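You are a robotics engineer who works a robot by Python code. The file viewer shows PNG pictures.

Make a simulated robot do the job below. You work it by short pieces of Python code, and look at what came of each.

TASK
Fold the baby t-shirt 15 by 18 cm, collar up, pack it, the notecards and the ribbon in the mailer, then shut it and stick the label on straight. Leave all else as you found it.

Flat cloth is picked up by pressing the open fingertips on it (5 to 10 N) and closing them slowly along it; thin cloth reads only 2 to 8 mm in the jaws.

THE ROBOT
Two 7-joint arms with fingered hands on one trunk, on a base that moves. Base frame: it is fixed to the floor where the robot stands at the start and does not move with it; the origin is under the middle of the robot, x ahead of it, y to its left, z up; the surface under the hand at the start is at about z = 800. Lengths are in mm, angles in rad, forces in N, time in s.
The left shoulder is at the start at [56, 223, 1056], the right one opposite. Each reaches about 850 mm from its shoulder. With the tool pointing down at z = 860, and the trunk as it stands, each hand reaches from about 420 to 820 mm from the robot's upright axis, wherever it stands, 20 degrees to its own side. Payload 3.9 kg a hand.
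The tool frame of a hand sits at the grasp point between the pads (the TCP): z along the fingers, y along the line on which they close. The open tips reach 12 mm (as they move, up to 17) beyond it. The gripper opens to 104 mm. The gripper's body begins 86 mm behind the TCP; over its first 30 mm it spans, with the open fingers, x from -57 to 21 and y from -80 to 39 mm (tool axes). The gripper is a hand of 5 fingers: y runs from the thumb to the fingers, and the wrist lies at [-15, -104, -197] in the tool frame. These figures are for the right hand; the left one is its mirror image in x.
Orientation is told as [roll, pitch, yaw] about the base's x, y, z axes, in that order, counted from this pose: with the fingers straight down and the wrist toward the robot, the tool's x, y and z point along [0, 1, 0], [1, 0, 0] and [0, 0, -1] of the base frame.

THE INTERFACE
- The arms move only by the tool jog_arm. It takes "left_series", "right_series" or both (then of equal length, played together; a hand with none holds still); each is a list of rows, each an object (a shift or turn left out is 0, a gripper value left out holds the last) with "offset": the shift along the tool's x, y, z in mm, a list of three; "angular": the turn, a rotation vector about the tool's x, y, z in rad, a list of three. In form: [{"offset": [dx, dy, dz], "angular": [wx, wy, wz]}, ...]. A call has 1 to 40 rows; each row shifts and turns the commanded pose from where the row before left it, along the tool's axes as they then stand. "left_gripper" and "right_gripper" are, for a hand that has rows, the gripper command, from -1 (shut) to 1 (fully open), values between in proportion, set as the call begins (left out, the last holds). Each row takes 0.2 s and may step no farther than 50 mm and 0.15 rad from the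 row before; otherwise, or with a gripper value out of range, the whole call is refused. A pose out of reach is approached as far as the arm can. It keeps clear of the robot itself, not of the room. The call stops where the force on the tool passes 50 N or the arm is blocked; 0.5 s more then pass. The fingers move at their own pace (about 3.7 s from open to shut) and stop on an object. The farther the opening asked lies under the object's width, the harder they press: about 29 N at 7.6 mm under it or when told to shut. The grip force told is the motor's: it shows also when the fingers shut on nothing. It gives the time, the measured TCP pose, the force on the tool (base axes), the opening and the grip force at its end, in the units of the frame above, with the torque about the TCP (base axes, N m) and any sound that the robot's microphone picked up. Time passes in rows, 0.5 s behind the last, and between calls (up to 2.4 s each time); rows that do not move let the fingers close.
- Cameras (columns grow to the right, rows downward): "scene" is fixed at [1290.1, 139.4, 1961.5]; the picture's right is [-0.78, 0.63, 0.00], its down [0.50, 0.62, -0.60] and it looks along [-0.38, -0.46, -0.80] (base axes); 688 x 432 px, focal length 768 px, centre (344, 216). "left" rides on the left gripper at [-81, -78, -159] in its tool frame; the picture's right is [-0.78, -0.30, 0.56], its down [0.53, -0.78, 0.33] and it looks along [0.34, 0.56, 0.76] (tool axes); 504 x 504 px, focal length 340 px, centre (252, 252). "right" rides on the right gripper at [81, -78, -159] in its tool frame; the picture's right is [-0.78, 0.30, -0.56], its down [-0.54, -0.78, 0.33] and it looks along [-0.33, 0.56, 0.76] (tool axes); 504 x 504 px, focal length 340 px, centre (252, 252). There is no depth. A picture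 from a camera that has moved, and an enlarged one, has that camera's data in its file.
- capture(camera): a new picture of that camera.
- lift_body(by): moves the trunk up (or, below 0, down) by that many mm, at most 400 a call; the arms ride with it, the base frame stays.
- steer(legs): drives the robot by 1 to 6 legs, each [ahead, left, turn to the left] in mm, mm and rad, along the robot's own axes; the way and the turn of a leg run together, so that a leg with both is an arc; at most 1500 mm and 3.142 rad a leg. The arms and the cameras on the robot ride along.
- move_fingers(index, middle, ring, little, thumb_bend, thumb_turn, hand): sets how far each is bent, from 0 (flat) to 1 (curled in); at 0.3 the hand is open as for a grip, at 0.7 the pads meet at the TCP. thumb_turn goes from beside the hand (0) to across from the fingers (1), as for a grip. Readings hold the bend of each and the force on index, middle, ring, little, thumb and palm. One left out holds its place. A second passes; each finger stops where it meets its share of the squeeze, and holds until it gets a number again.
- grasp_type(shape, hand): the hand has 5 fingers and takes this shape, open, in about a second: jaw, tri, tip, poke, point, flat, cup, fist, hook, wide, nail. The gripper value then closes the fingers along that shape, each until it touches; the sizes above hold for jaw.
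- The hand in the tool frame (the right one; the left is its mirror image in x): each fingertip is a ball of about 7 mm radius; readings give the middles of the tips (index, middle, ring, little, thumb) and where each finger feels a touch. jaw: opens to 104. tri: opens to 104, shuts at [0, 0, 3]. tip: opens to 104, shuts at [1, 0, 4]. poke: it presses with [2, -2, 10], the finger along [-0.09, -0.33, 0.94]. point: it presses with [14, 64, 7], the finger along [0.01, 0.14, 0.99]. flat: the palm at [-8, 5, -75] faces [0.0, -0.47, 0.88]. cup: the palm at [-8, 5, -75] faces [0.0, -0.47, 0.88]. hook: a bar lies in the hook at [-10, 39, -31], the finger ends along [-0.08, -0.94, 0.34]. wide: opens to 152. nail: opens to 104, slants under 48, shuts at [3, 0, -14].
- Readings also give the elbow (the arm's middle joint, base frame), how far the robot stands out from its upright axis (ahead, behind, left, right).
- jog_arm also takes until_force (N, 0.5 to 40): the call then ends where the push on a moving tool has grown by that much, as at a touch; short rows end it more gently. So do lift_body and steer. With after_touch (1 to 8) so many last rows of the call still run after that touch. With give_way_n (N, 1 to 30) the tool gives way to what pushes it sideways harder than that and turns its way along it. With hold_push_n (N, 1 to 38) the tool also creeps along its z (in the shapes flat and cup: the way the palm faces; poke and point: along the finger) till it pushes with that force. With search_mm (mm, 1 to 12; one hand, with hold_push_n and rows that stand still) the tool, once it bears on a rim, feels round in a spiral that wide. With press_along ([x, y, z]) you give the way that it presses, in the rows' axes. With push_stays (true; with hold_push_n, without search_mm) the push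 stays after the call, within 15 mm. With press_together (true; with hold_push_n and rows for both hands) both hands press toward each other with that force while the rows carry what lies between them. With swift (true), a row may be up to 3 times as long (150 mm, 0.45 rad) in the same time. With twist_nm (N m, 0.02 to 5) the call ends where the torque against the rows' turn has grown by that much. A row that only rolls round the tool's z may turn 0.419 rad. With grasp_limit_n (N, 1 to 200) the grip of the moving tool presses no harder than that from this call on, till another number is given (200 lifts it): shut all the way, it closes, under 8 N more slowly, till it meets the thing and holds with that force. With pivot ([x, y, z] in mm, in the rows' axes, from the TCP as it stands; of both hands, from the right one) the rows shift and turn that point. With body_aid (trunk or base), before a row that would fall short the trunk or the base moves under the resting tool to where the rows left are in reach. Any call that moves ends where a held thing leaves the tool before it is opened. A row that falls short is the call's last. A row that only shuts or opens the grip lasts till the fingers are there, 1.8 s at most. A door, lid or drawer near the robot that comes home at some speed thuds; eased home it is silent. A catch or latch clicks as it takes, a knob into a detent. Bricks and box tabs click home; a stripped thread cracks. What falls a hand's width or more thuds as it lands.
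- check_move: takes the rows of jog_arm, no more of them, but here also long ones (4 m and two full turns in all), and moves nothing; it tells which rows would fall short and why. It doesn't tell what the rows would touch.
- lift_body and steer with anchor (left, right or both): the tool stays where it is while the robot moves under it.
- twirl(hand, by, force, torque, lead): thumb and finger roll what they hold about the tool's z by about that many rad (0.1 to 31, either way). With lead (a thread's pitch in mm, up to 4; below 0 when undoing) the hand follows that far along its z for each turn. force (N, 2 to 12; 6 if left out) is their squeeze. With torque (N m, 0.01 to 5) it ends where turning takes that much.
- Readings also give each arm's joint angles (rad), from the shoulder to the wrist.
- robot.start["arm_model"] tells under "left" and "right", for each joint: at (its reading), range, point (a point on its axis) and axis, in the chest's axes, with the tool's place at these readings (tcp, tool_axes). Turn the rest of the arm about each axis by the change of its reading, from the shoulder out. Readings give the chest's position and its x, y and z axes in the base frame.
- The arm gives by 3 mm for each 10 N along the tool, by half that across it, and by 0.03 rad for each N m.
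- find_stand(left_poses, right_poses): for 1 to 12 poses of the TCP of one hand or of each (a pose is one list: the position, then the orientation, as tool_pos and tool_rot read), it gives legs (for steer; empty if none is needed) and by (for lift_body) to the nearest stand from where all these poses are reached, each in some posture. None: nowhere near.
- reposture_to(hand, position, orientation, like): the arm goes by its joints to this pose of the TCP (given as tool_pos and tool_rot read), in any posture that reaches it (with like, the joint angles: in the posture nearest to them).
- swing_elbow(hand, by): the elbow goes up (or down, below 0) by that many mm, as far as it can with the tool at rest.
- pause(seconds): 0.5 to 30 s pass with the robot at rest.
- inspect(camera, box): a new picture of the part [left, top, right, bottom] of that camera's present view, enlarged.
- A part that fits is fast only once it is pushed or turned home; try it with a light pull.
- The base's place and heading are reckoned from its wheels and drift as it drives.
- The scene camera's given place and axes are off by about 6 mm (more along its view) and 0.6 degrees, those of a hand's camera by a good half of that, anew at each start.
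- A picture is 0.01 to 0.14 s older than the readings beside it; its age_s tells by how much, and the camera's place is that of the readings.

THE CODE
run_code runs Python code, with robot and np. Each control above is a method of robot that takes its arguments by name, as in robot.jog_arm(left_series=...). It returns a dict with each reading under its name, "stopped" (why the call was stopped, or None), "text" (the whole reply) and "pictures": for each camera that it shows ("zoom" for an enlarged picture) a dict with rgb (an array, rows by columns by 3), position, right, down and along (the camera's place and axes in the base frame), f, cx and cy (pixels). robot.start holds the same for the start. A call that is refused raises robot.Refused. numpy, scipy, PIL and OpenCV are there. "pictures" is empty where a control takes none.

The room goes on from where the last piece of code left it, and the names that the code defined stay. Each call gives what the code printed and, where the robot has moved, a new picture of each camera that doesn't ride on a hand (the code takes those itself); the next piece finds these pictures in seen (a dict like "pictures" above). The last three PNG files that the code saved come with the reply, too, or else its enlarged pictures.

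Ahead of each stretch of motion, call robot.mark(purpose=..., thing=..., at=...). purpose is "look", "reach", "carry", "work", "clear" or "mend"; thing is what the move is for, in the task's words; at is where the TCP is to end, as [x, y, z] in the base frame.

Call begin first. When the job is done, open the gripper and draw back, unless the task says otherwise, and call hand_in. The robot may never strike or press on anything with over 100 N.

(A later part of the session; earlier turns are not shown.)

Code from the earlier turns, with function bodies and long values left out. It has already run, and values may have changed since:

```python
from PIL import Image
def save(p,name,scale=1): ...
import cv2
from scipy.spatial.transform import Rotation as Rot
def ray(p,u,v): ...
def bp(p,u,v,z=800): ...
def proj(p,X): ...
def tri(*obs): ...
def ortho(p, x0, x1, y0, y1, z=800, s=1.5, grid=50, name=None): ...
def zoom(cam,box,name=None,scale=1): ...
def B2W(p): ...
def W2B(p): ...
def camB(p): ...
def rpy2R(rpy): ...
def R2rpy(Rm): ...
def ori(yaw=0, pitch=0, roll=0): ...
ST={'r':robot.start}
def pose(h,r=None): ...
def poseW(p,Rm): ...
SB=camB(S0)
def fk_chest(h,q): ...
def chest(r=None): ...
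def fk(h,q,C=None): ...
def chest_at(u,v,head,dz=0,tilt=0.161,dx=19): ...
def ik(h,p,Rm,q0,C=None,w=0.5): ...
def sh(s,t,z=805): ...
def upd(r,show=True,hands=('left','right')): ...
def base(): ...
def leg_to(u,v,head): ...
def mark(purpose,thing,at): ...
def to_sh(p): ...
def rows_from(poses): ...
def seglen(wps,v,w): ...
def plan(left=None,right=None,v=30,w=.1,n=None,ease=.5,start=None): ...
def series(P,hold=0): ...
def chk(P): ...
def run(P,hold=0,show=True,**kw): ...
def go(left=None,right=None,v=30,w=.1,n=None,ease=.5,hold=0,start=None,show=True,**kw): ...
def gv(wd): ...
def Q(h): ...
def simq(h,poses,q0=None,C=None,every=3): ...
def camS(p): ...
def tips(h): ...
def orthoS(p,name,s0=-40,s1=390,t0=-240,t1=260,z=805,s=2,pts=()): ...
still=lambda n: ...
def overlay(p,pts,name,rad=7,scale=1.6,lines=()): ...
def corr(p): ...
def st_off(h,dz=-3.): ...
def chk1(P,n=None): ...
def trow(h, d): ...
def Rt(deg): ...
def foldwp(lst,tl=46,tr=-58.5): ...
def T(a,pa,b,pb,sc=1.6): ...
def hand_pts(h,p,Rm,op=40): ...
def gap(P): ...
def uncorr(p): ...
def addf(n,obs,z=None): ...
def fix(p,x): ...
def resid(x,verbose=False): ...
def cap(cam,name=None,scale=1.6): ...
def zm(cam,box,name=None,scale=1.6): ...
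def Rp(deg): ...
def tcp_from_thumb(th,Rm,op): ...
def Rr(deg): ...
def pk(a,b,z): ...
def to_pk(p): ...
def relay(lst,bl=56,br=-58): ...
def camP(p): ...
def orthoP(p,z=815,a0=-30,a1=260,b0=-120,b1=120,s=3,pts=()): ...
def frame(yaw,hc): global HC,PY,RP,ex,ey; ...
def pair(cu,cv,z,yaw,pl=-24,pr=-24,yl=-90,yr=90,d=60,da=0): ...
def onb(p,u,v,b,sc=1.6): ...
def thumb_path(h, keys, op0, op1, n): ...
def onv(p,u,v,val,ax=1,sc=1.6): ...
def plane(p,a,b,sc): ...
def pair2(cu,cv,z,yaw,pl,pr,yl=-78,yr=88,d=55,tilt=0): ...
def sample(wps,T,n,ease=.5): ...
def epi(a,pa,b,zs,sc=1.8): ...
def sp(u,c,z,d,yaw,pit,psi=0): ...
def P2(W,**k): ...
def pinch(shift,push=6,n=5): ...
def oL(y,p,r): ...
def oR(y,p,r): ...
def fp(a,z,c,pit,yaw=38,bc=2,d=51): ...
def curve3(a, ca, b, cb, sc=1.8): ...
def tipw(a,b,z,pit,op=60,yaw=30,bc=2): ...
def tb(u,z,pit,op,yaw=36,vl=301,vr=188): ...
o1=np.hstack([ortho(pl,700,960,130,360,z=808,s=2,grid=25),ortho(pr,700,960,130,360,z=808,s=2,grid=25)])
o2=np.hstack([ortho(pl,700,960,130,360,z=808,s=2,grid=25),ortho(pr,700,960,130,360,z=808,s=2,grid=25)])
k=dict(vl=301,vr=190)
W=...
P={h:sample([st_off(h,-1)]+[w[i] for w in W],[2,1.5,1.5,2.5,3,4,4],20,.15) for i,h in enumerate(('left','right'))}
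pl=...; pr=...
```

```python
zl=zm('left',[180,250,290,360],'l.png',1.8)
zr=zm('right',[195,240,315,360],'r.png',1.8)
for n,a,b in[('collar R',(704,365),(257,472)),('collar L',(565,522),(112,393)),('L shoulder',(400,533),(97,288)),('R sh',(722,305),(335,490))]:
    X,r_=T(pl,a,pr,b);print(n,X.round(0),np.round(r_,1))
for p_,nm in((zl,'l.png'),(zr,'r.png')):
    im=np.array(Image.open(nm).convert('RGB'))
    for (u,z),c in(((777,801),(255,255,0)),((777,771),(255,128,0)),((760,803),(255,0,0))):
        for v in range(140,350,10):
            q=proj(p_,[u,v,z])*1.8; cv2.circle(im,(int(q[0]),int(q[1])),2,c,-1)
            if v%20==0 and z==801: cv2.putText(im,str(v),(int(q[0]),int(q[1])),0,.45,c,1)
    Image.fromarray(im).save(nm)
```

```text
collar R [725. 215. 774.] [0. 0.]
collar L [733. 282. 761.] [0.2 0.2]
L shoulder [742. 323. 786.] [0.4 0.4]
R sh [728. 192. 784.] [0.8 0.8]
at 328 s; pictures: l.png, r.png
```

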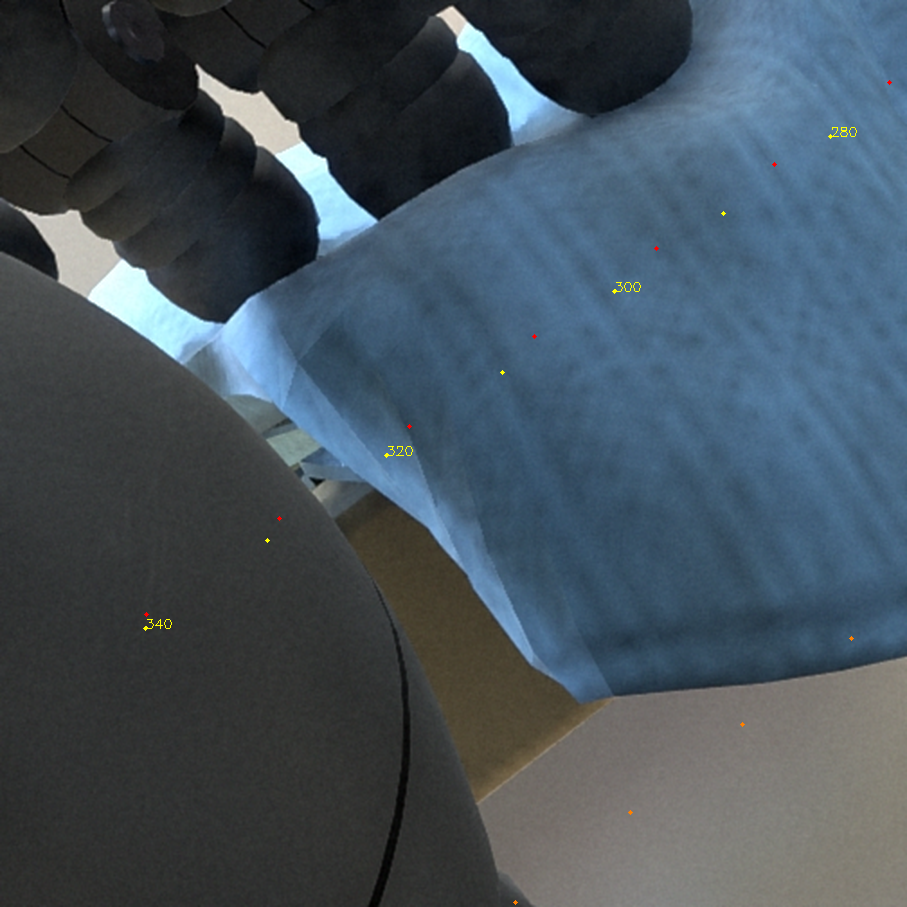

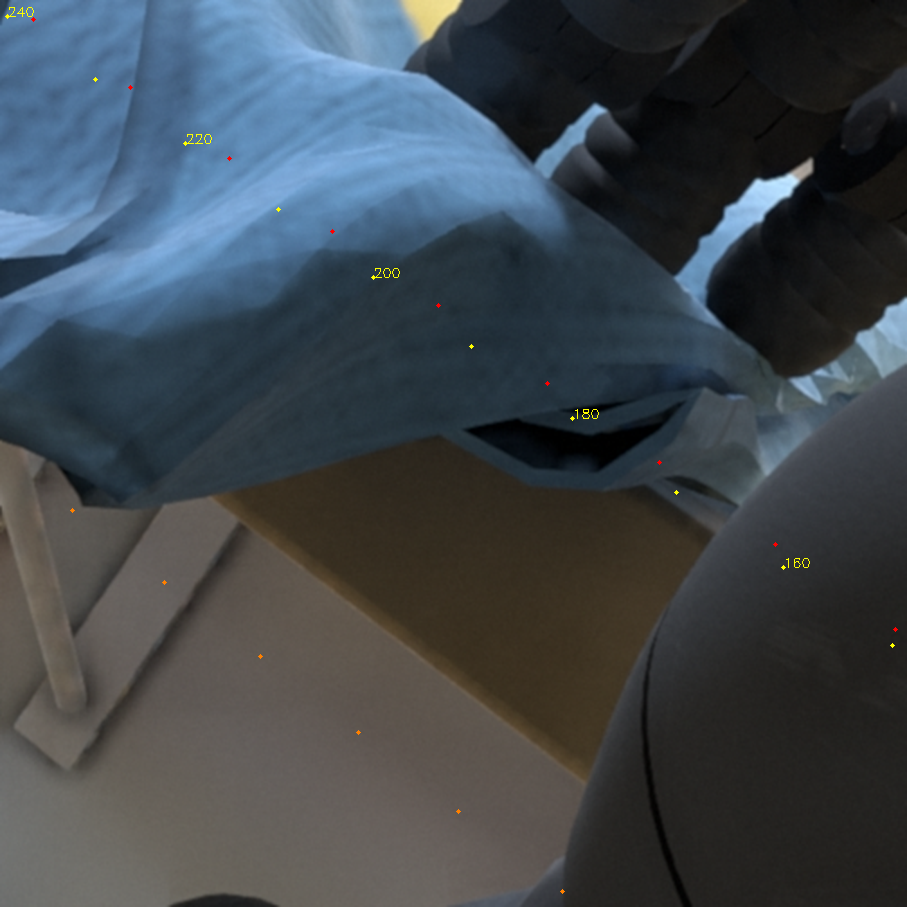

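```python
k=dict(vl=304,vr=190)
ops=[60,55,49.5,44,38.5,33,27.5,23,22,22]
P={h:[pose(h)]+[tb(791.5,816.5,-55,o_,vl=302+2*(60-o_)/38,vr=190)[i] for o_ in ops[1:]] for i,h in enumerate(('left','right'))}
mark('reach','baby t-shirt',tb(776,816,-55,0,**k)[0][0])
run(P,left_gripper=gv(22),right_gripper=gv(22))
for h in('left','right'): print(tips(h).round(0))
pl=cap('left','l.png');pr=cap('right','r.png')
```

```text
t 330.8 stopped None
left p [772.7 303.4 807.6] rpy [ -0.  -55.  -35.9] F [-3.5  1.4  8.8] w 13.8 g 0.5 ff [0.0, 0.0, 0.1, 0.1, 9.1, 0.0] elb [329. 572. 850.]
right p [773.5 190.8 804.6] rpy [  0.3 -54.6  35.9] F [-3.3  1.8 -0.3] w 16.6 g 2.0 ff [0.0, 0.0, 0.0, 0.1, 0.3, 0.0] elb [ 345. -104.  863.]
  | left joints allow a turn about the tool's z of: [4.712, -1.396]
  | right joints allow a turn about the tool's z of: [0.873, -4.712]
[[780. 291. 817.]
 [788. 305. 818.]
 [794. 323. 814.]
 [795. 341. 823.]
 [769. 303. 804.]]
[[779. 203. 814.]
 [790. 189. 816.]
 [797. 173. 815.]
 [798. 155. 823.]
 [768. 188. 794.]]
at 331 s; pictures: scene, l.png, r.png
```

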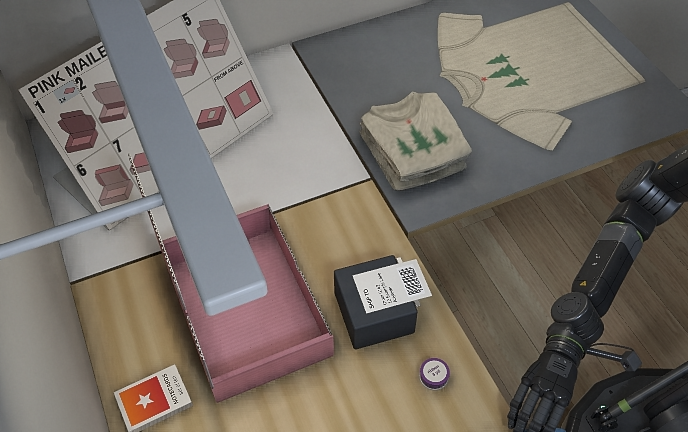

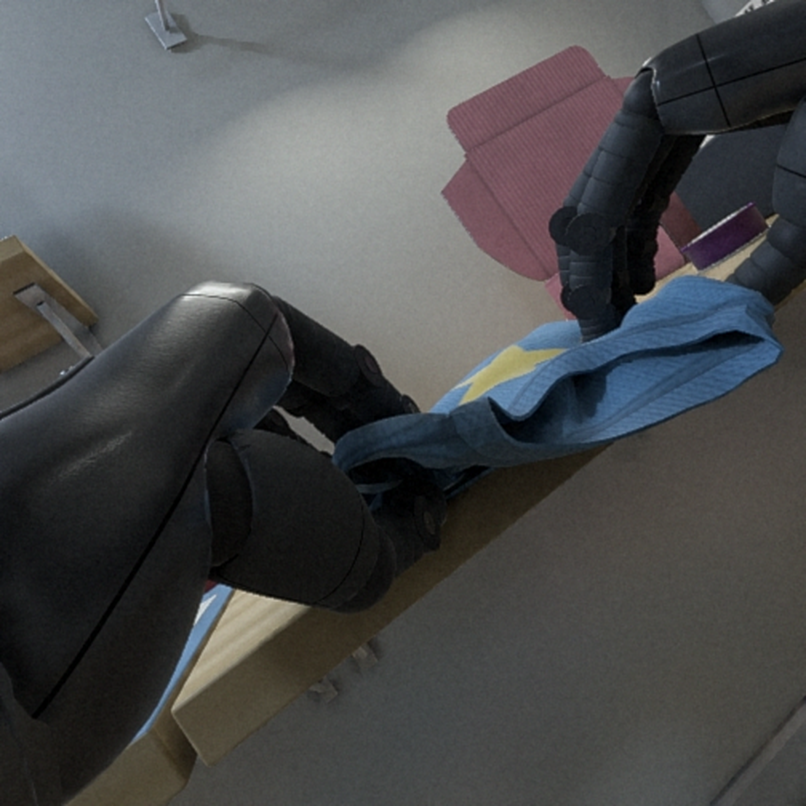

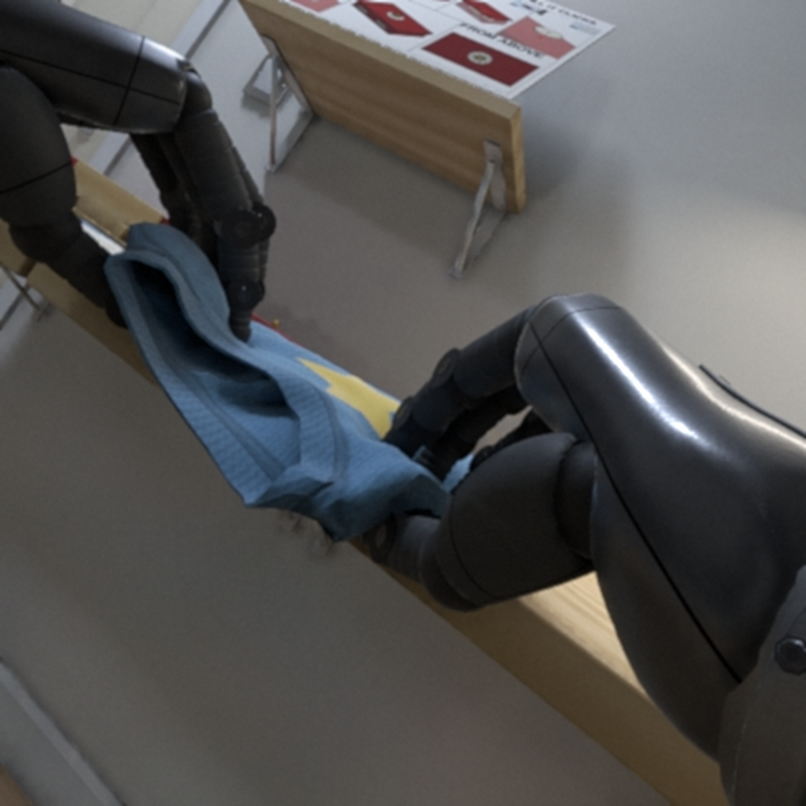

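```python
zl=zm('left',[205,255,320,370],'l.png',1.8)
zr=zm('right',[190,260,305,375],'r.png',1.8)
```

```text
at 331 s; pictures: l.png, r.png
```

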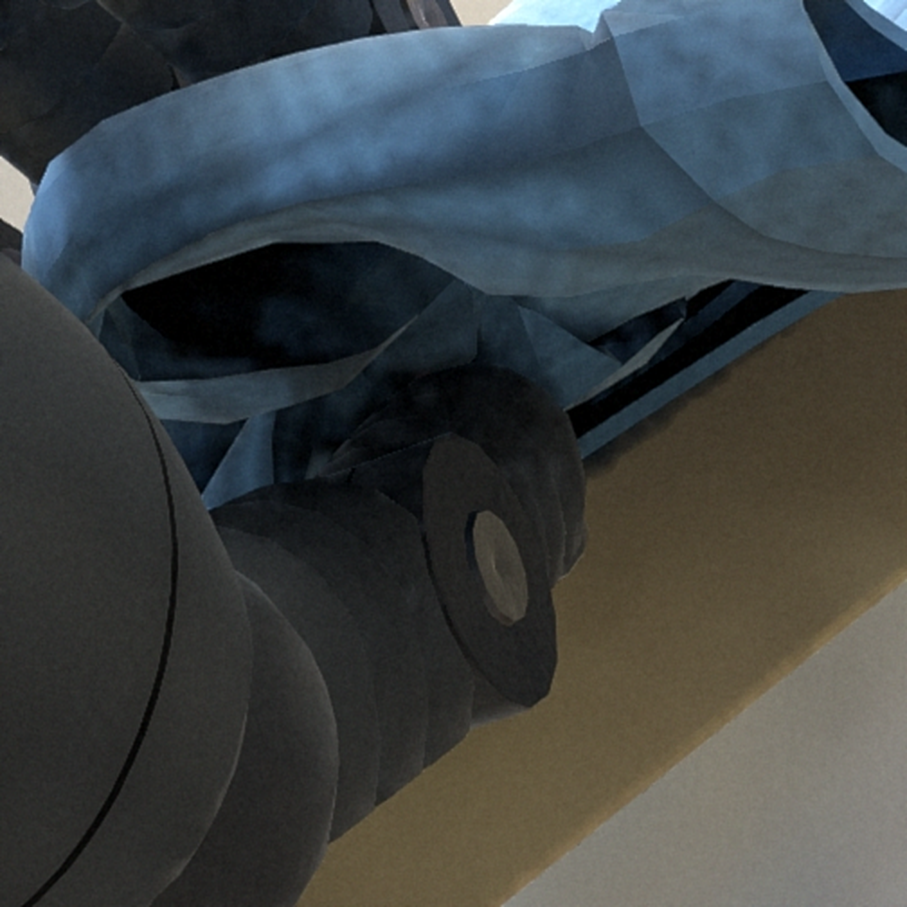

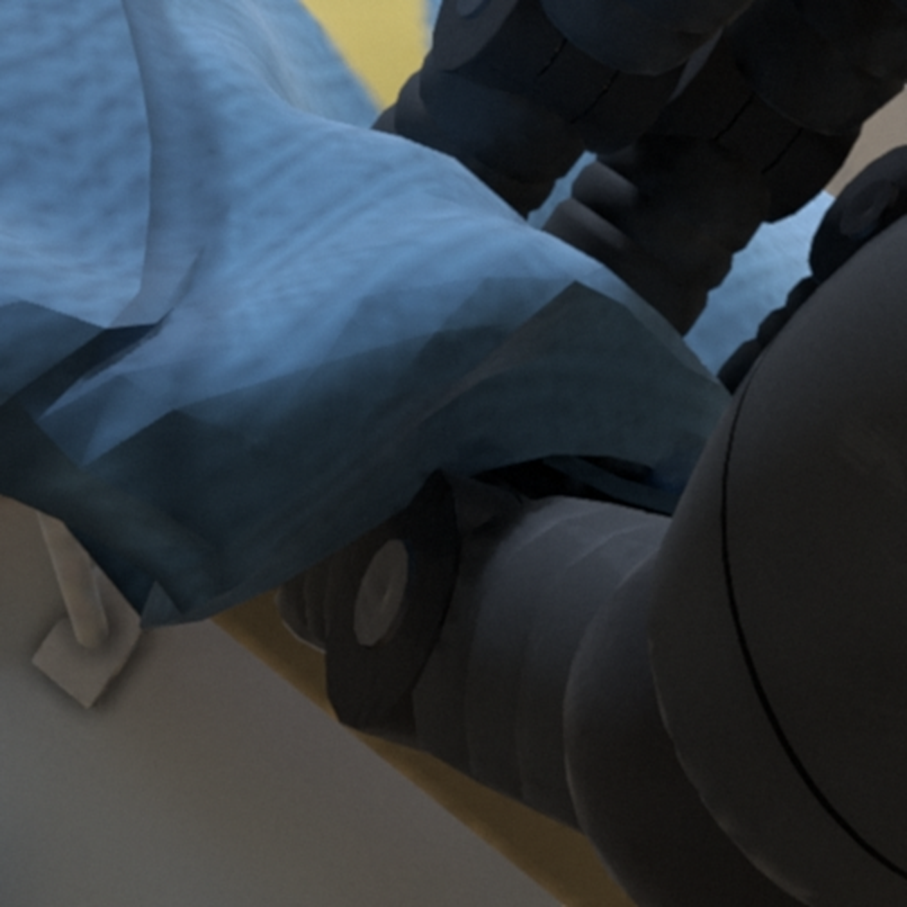

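```python
pLn,RLn=pose('left');pRn,RRn=pose('right')
P={'left':sample([(pLn+[0,0,-2],RLn),(pLn+[-8,0,-1],RLn),(pLn+[-22,0,-1],RLn)],[2,3],7,.2),'right':sample([(pRn,RRn),(pRn+[-7,0,3],RRn),(pRn+[-16,0,5],RRn)],[2,3],7,.2)}
run(P,hold=1,right_gripper=-1)
for h in('left','right'): print(tips(h).round(0))
print(ST['r']['right_fingertips'])
pl=cap('left','a.png');zl=zm('left',[205,255,335,385],'l.png',1.8)
zr=zm('right',[180,250,310,380],'r.png',1.8)
```

```text
t 333.1 stopped None
left p [752.6 302.8 804.5] rpy [ -0.  -54.7 -35.9] F [ 0.2 -0.1  0.8] w 11.8 g 0.5 ff [0.0, 0.1, 0.0, 0.0, 0.0, 0.0] elb [308. 572. 852.]
right p [758.6 190.5 809.8] rpy [  0.3 -54.7  35.9] F [-1.8  2.3 -0.2] w 7.0 g 28.3 ff [0.1, 0.1, 0.0, 0.0, 0.1, 0.1] elb [ 332. -109.  864.]
  | left joints allow a turn about the tool's z of: [4.712, -1.222]
  | right joints allow a turn about the tool's z of: [0.873, -4.712]
[[757. 292. 812.]
 [767. 306. 813.]
 [774. 323. 811.]
 [774. 341. 819.]
 [748. 306. 792.]]
[[761. 206. 818.]
 [774. 188. 819.]
 [781. 173. 816.]
 [781. 152. 823.]
 [755. 194. 805.]]
[[11.0, 13.0, 3.9], [-11.4, 13.7, 3.7], [-27.8, 9.4, 2.9], [-43.7, 8.2, -11.7], [4.5, -4.3, 2.0]]
at 334 s; pictures: scene, a.png, l.png, r.png
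```

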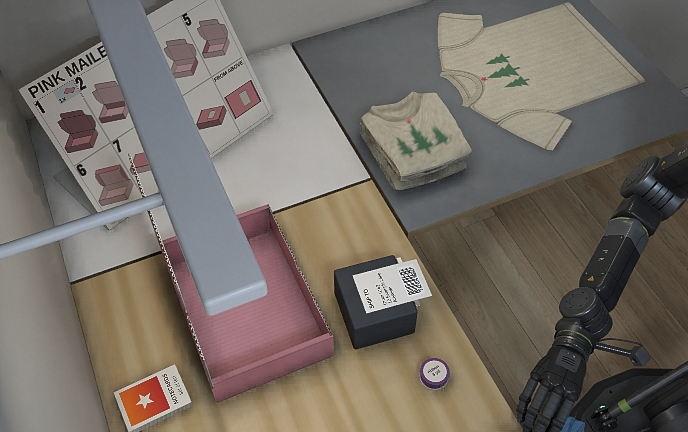

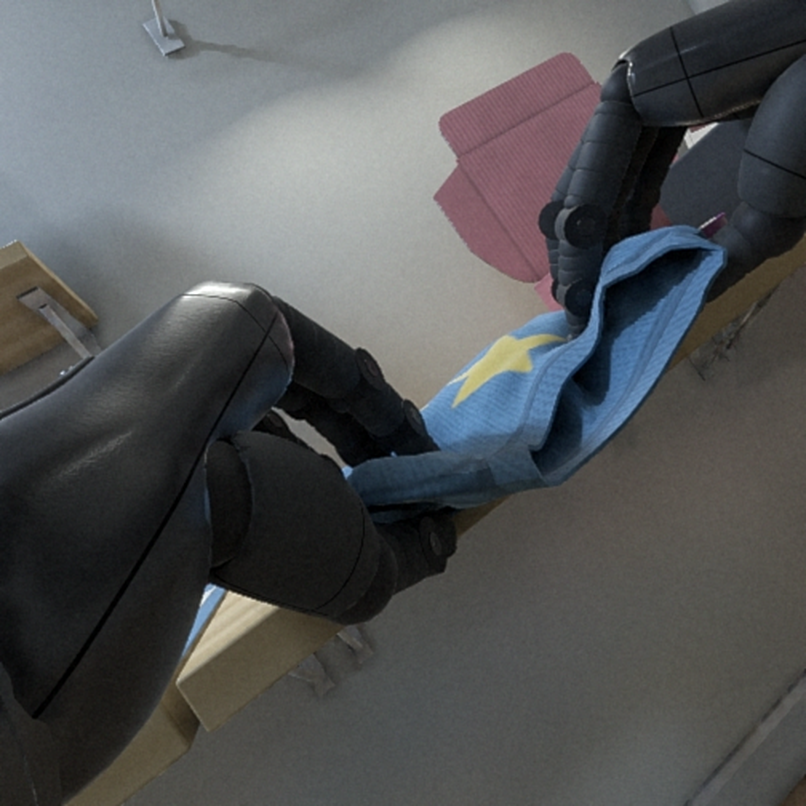

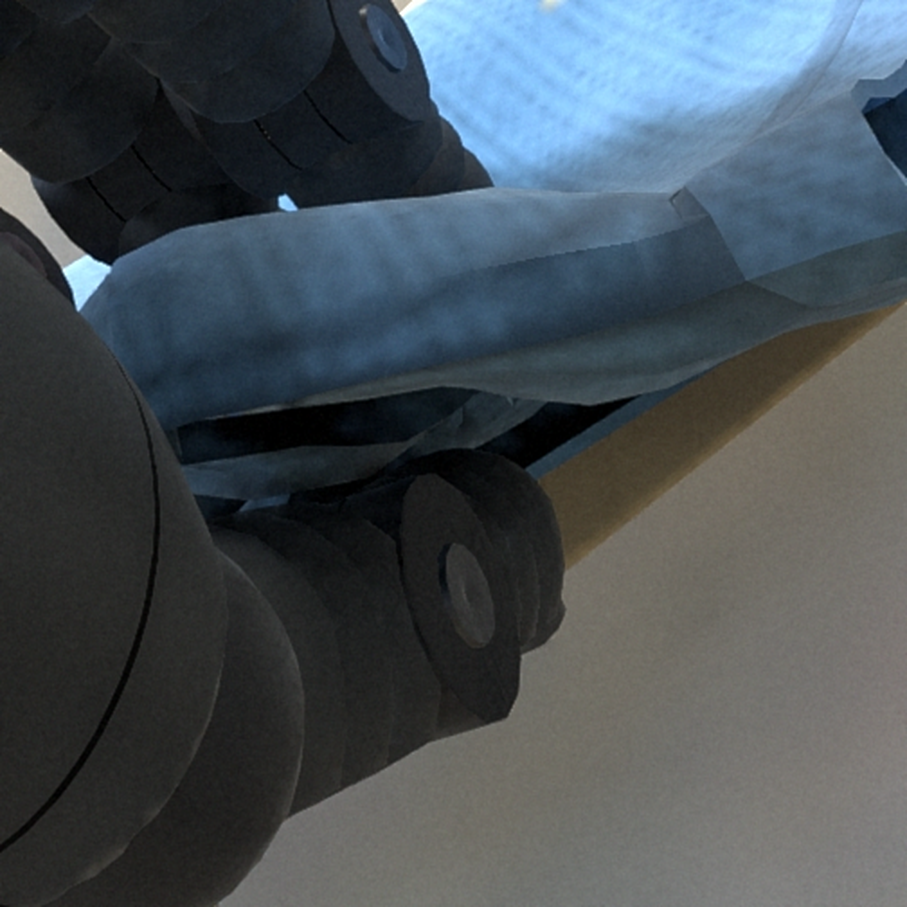

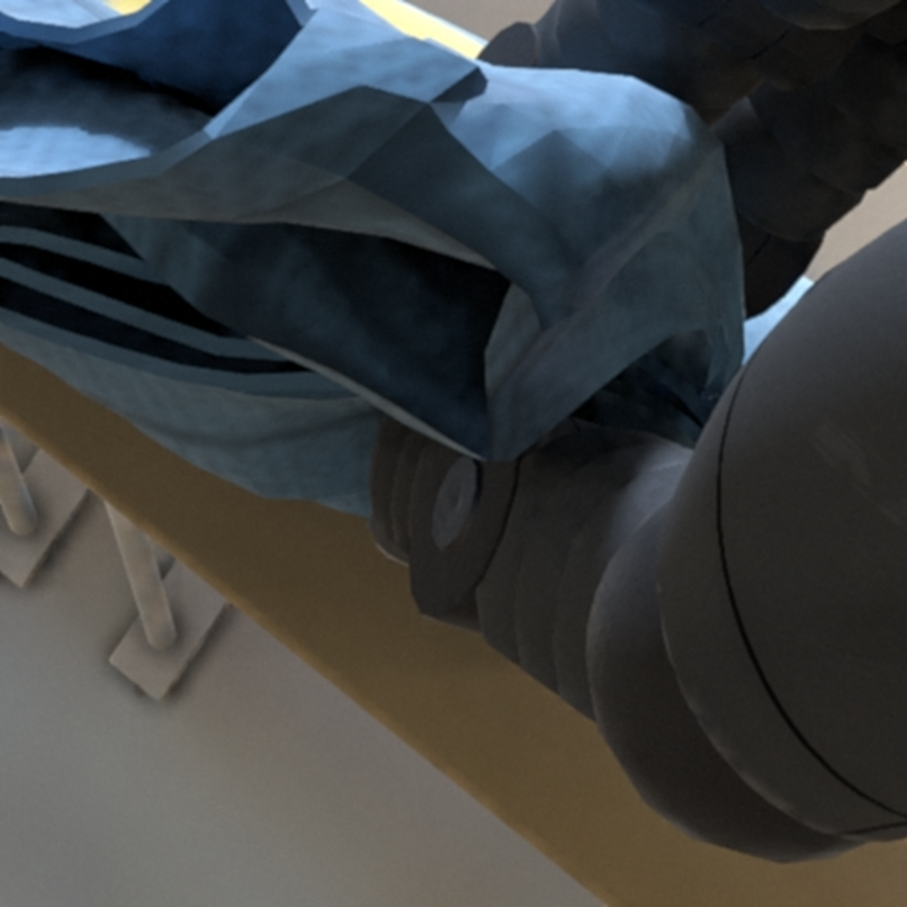

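```python
RLn=ori(-36,-55)
P=thumb_path('left',[(0,tips('left')[4],pose('left')[1]),(4,np.array([747,305,782.]),RLn),(6,np.array([753,304,780.]),RLn),(9,np.array([765,302,783.]),RLn)],12,42,9)
mark('reach','baby t-shirt',(768,303,810))
run(P,left_gripper=gv(42))
print(tips('left').round(0))
pl=cap('left','a.png');zl=zm('left',[215,265,345,395],'l.png',1.8)
```

```text
t 336.1 stopped None
left p [776.8 294.2 807.7] rpy [  0.2 -55.2 -36.1] F [-0.1  0.3 -0.6] w 41.4 g 0.0 ff [0.0, 0.1, 0.1, 0.0, 0.0, 0.0] elb [334. 568. 849.]
  | left joints allow a turn about the tool's z of: [4.712, -1.396]
[[788. 278. 828.]
 [799. 292. 829.]
 [806. 307. 831.]
 [807. 325. 841.]
 [766. 302. 783.]]
at 336 s; pictures: scene, a.png, l.png
```

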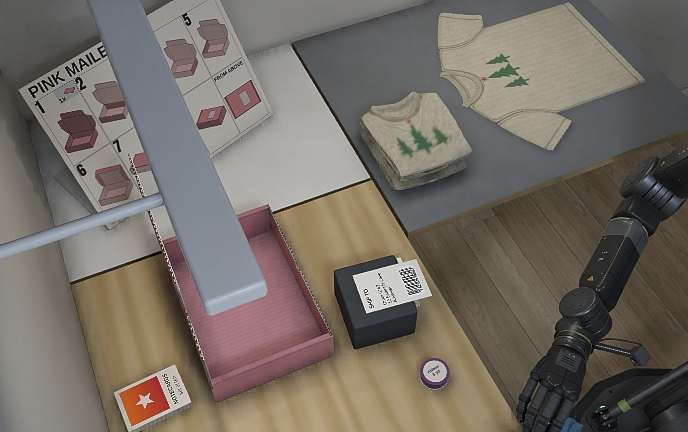

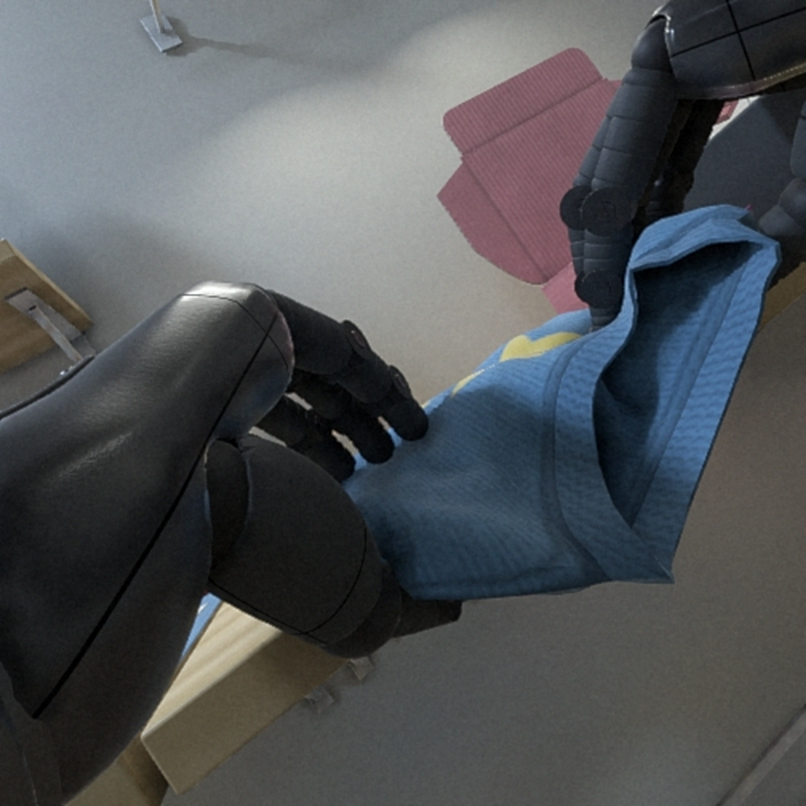

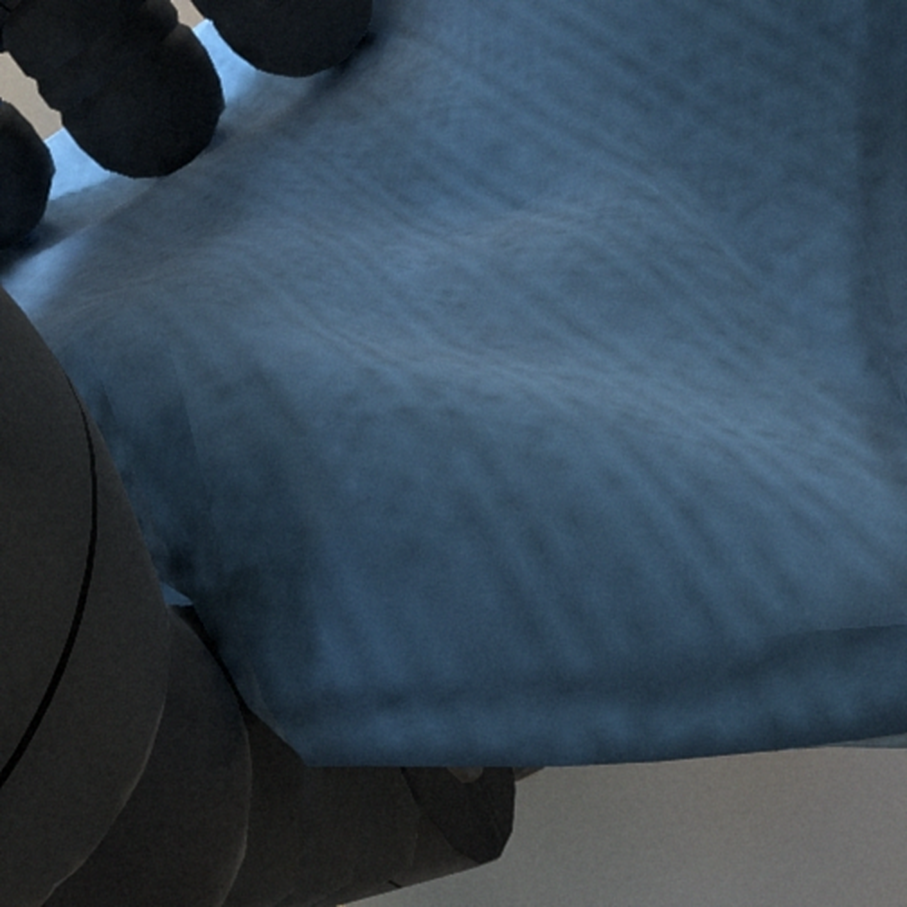

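```python
P={'left':sample([pose('left'),((771,298,811),RLn),((768,300,811),RLn)],[3,3],6,0)}
run(P,hold=3,left_gripper=-1)
print(ST['r']['left_fingertips'])
mark('carry','baby t-shirt',(1075,-135,835))
go([((776,300,835),ori(-36,-55)),((790,300,862),ori(-36,-52))],[((766,190,835),ori(36,-55)),((781,190,862),ori(36,-52))],v=10)
pl=cap('left','l.png');pr=cap('right','r.png')
```

```text
t 338.8 stopped None
left p [768.2 299.1 812.7] rpy [ -0.7 -55.1 -35.4] F [ 0.7 -1.4  2.5] w 0.0 g 29.1 ff [0.0, 0.1, 0.0, 0.0, 0.0, 0.1] elb [329. 580. 853.]
  | left joints allow a turn about the tool's z of: [4.712, -1.396]
[[-7.3, 5.9, 4.9], [13.8, 4.3, 5.2], [27.4, 1.6, 1.2], [43.1, 2.6, -12.2], [-0.1, -12.6, 3.6]]
t 341.5 stopped None
left p [789.6 300.8 859.7] rpy [  0. -52. -36.] F [ 0.3 -0.2 -0.5] w 0.0 g 29.4 ff [0.0, 0.1, 0.0, 0.0, 0.0, 0.0] elb [430. 677. 922.]
right p [781.5 191.  861.1] rpy [ -0.1 -52.   36.1] F [-2.5  2.2 -2.3] w 4.8 g 13.3 ff [0.1, 0.0, 0.0, 0.1, 0.0, 0.0] elb [ 386. -151.  895.]
  | left joints allow a turn about the tool's z of: [4.887, -2.094]
  | right joints allow a turn about the tool's z of: [1.222, -4.887]
at 343 s; pictures: scene, l.png, r.png
```

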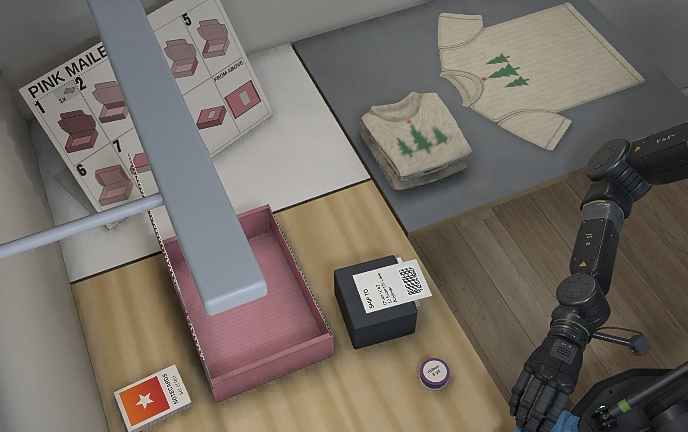

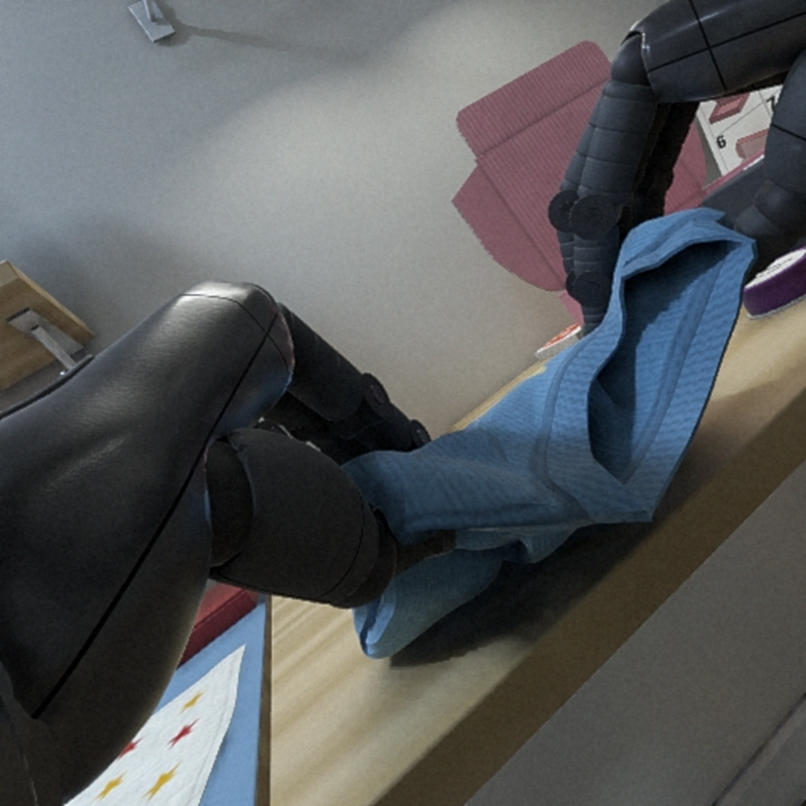

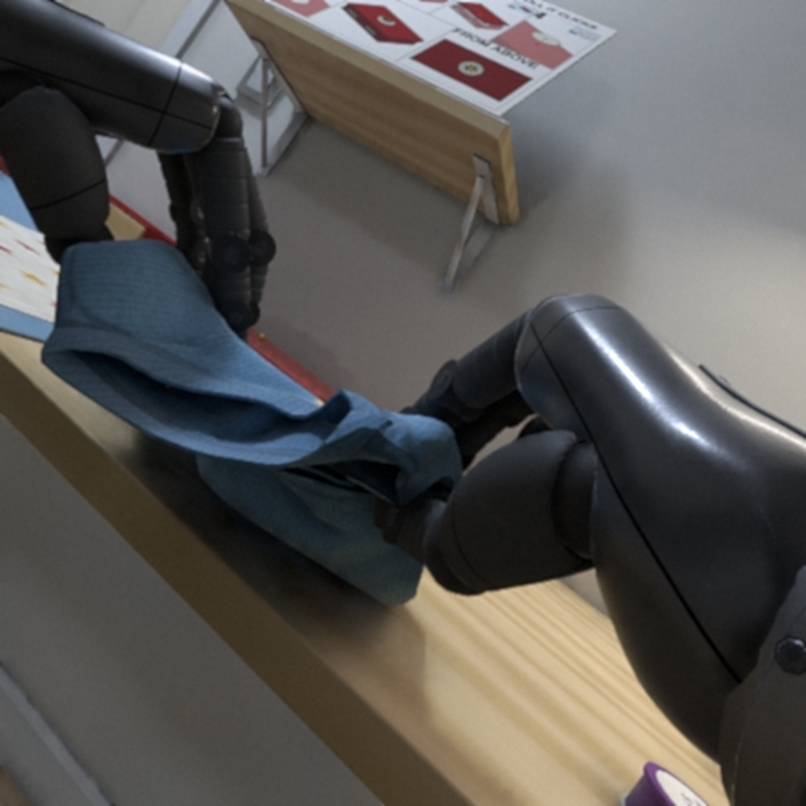

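```python
print(ST['r']['right_fingertips'],ST['r']['right_bend']);print(ST['r']['left_fingertips'],ST['r']['left_bend'])
zr=zm('right',[170,240,300,370],'r.png',1.8)
zl=zm('left',[215,275,365,425],'l.png',1.8)
```

```text
[[6.0, 11.7, 5.2], [-11.2, 11.5, 4.3], [-28.2, 4.7, 0.2], [-43.7, 7.9, -11.8], [-0.9, -4.8, 0.8]] [0.65, 0.67, 0.71, 0.71, 0.69, 1.0]
[[-6.6, 7.1, 5.1], [11.0, 4.5, 5.5], [28.7, 1.1, -0.1], [43.1, 2.6, -12.2], [-0.3, -10.8, 3.5]] [0.66, 0.7, 0.71, 0.72, 0.68, 1.0]
at 347 s; pictures: r.png, l.png
```

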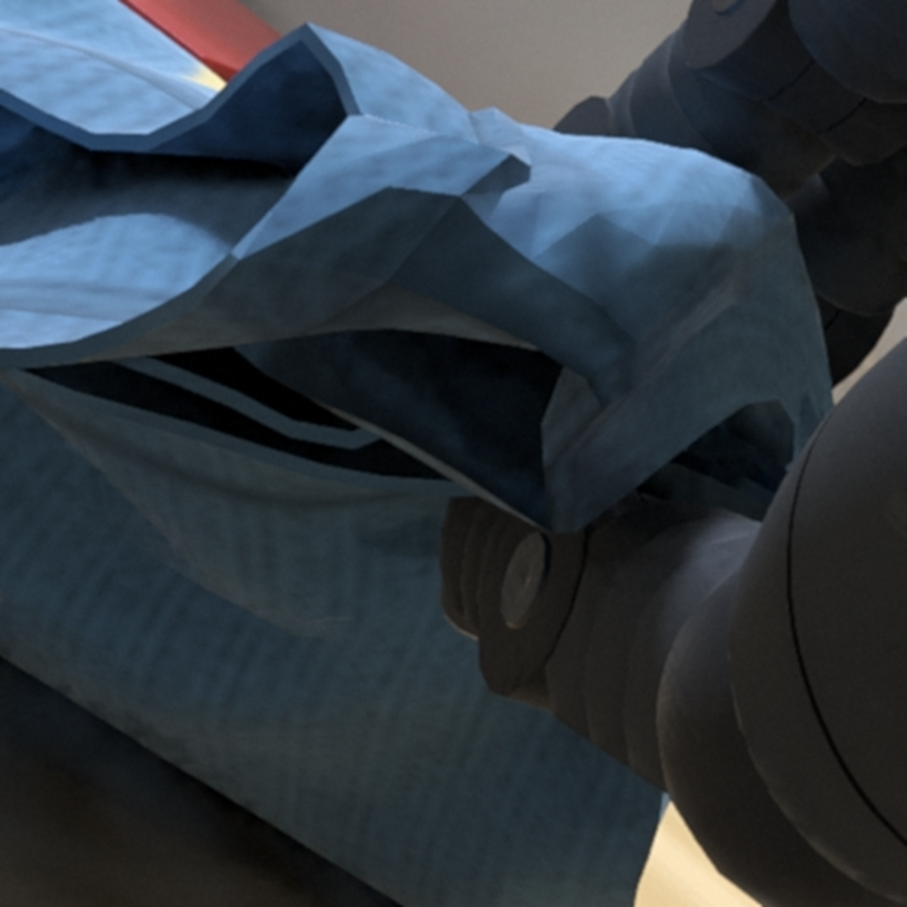

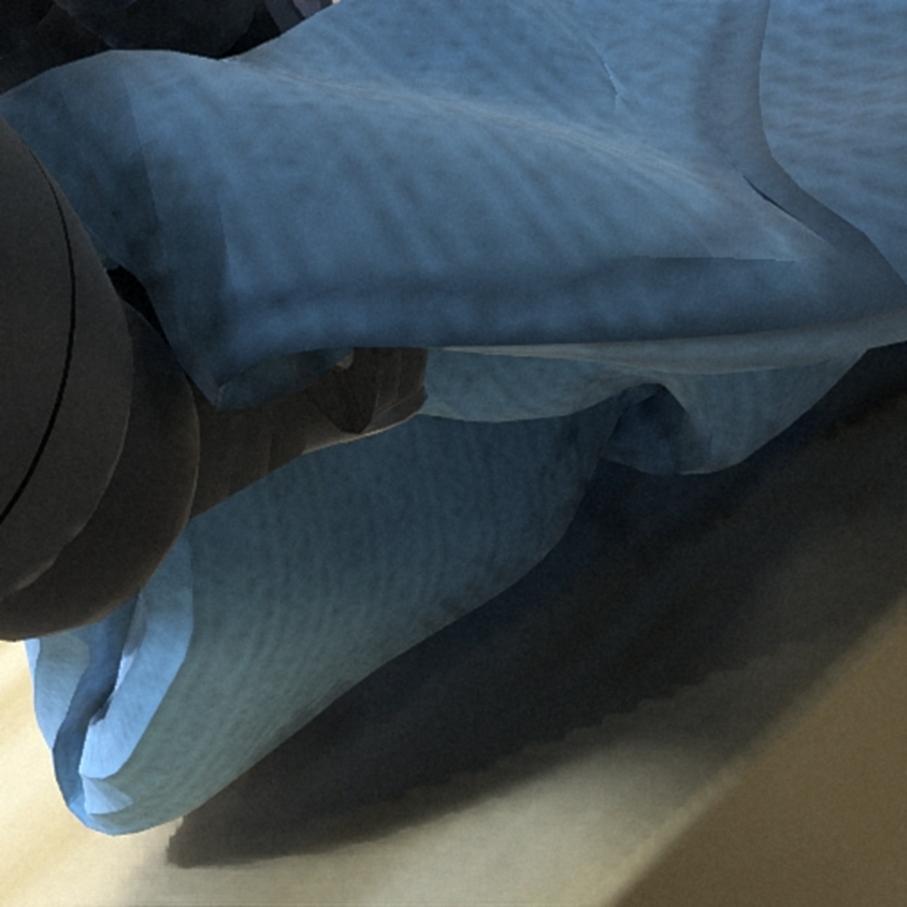

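```python
def hp(u,v,z,pit,yaw=36,d=55,dl=16,dz=0,psi=0):
    Rz=Rot.from_euler('z',np.radians(psi)).as_matrix(); c=np.array([u,v,z],float)
    return (c+Rz@[dl,d,-dz],ori(psi-yaw,pit)),(c+Rz@[0,-d,0],ori(psi+yaw,pit))
for st in[(480,40,-18),(520,30,-20)]:
    C=chest_at(*st,dz=101,tilt=.05,dx=-13); print(st)
    for i,h in enumerate(('left','right')):
        simq(h,[hp(*a)[i] for a in[(1000,-130,1040,-50),(1100,-190,1030,-48),(1172,-198,960,-45),(1140,-198,900,-35),(1083,-198,835,-22)]],C=C,every=1)
print(SB['position'])
```

```text
(480, 40, -18)
left 0 [1016.  -75. 1040.] [ 0.87  0.62 -0.97  2.15 -0.14 -1.02  1.07] 0.0 0.0 elb [829. 349. 981.] wr [ 848.   65. 1087.]
left 1 [1116. -135. 1030.] [ 1.04  0.43 -1.01  1.67 -0.05 -0.79  1.03] 0.0 0.0 elb [ 860.  282. 1002.] wr [ 950.    4. 1084.]
left 2 [1188. -143.  960.] [ 1.06  0.33 -1.03  1.26 -0.07 -0.5   1.03] 0.0 0.0 elb [ 861.  249. 1001.] wr [1024.   -6. 1026.]
left 3 [1156. -143.  900.] [ 1.04  0.34 -1.12  1.29  0.08 -0.61  0.97] 0.0 0.0 elb [858. 252. 996.] wr [1004.  -14. 1002.]
left 4 [1099. -143.  835.] [ 1.01  0.33 -1.2   1.36  0.24 -0.79  0.91] 0.0 0.0 elb [852. 249. 986.] wr [970. -31. 979.]
right 0 [1000. -185. 1040.] [ 1.36  0.88 -1.46  1.78 -0.06  0.05  1.46] 0.0 0.0 elb [ 569. -474. 1108.] wr [ 832. -325. 1087.]
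right 1 [1100. -245. 1030.] [ 1.45  0.65 -1.53  1.19 -0.08  0.39  1.51] 0.0 0.0 elb [ 637. -435. 1118.] wr [ 934. -384. 1084.]
right 2 [1172. -253.  960.] [ 1.39  0.24 -1.52  0.42 -0.07  0.75  1.42] 0.1 0.001 elb [ 718. -331. 1089.] wr [1008. -390. 1026.]
right 3 [1140. -253.  900.] [ 1.38  0.35 -1.66  0.66 -0.14  0.6   1.53] 0.0 0.0 elb [ 698. -362. 1086.] wr [ 988. -382. 1002.]
right 4 [1083. -253.  835.] [ 1.45  0.46 -1.93  0.94 -0.21  0.42  1.7 ] 0.0 0.0 elb [ 679. -392. 1105.] wr [ 954. -365.  979.]
(520, 30, -20)
left 0 [1016.  -75. 1040.] [ 0.78  0.66 -0.93  2.31 -0.19 -1.13  1.06] 0.0 0.0 elb [862. 344. 967.] wr [ 848.   65. 1087.]
left 1 [1116. -135. 1030.] [ 0.94  0.5  -0.95  1.87 -0.09 -0.91  1.02] 0.0 0.0 elb [893. 285. 985.] wr [ 950.    4. 1084.]
left 2 [1188. -143.  960.] [ 0.95  0.44 -0.97  1.51 -0.11 -0.64  1.03] 0.0 0.0 elb [894. 264. 980.] wr [1024.   -6. 1026.]
left 3 [1156. -143.  900.] [ 0.93  0.44 -1.05  1.53  0.01 -0.75  0.98] 0.0 0.0 elb [889. 265. 974.] wr [1004.  -14. 1002.]
left 4 [1099. -143.  835.] [ 0.89  0.41 -1.12  1.58  0.15 -0.92  0.94] 0.0 0.0 elb [882. 259. 963.] wr [970. -31. 979.]
right 0 [1000. -185. 1040.] [ 1.34  0.92 -1.46  1.91  0.03 -0.02  1.34] 0.0 0.001 elb [ 579. -491. 1105.] wr [ 832. -325. 1087.]
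right 1 [1100. -245. 1030.] [ 1.47  0.71 -1.58  1.38  0.01  0.3   1.44] 0.0 0.0 elb [ 643. -462. 1123.] wr [ 934. -384. 1084.]
right 2 [1172. -253.  960.] [ 1.39  0.41 -1.58  0.83  0.    0.54  1.38] 0.0 0.0 elb [ 713. -395. 1092.] wr [1008. -390. 1026.]
right 3 [1140. -253.  900.] [ 1.42  0.46 -1.75  0.96 -0.05  0.44  1.47] 0.0 0.0 elb [ 702. -409. 1098.] wr [ 988. -382. 1002.]
right 4 [1083. -253.  835.] [ 1.52  0.51 -2.03  1.17 -0.08  0.29  1.61] 0.0 0.0 elb [ 693. -423. 1123.] wr [ 954. -365.  979.]
[1209.97  468.8  1961.5 ]
at 347 s; pictures: none, as the robot has not moved
```

```python
W=[hp(835,243,915,-50,dl=14),hp(876,225,985,-48,psi=7),hp(898,182,1040,-48,psi=17)]
P=P2(W,v=18,w=.07)
print(gap(P)); simq('left',P['left'],every=30); simq('right',P['right'],every=30)
if chk1(P):
    run(P)
    print(ST['r']['right_fingertips']);print(ST['r']['left_fingertips'])
    pl=cap('left','l.png');pr=cap('right','r.png')
```

```text
[70. 70. 70. 70. 70. 70. 70. 70. 70. 69. 69. 69. 69. 69. 69.]
left 0 [790. 301. 860.] [ 0.31  0.73 -0.85  1.96 -0.9  -0.3   1.58] 0.0 0.0 elb [431. 677. 920.] wr [621. 442. 899.]
left 14 [ 897.  239. 1040.] [ 1.13  0.52 -1.2   1.93 -0.12 -1.05  1.24] 0.0 0.0 elb [ 610.  606. 1029.] wr [ 697.  324. 1094.]
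right 0 [781. 191. 861.] [ 0.28  0.6  -0.76  1.91 -0.38 -0.16  0.98] 0.0 0.0 elb [ 385. -150.  896.] wr [613.  50. 900.]
right 14 [ 914.  129. 1040.] [ 1.56  0.82 -1.7   1.49  0.22  0.31  1.28] 0.0 0.0 elb [ 542. -209. 1146.] wr [ 796.  -52. 1094.]
check: every row is in reach
t 353.8 stopped None
left p [ 897.9  238.1 1039.9] rpy [  0.3 -47.9 -19.2] F [ 0.5 -0.3 -0.7] w 0.0 g 28.8 ff [0.1, 0.0, 0.1, 0.1, 0.0, 0.0] elb [ 610.  608. 1034.]
right p [ 913.9  129.  1040.4] rpy [  0.3 -48.   52.7] F [-2.   2.5 -3. ] w 4.8 g 13.6 ff [0.0, 0.1, 0.0, 0.1, 0.0, 0.1] elb [ 541. -212. 1149.]
  | left joints allow a turn about the tool's z of: [5.934, -1.92]
  | right joints allow a turn about the tool's z of: [3.316, -5.061]
[[6.0, 11.7, 5.2], [-11.2, 11.5, 4.3], [-28.2, 3.8, 0.0], [-43.7, 7.9, -11.8], [-0.4, -6.0, 1.3]]
[[-6.6, 7.1, 5.1], [11.0, 4.5, 5.5], [28.7, 1.1, -0.1], [43.1, 2.6, -12.2], [-0.3, -10.8, 3.5]]
at 355 s; pictures: scene, l.png, r.png
```

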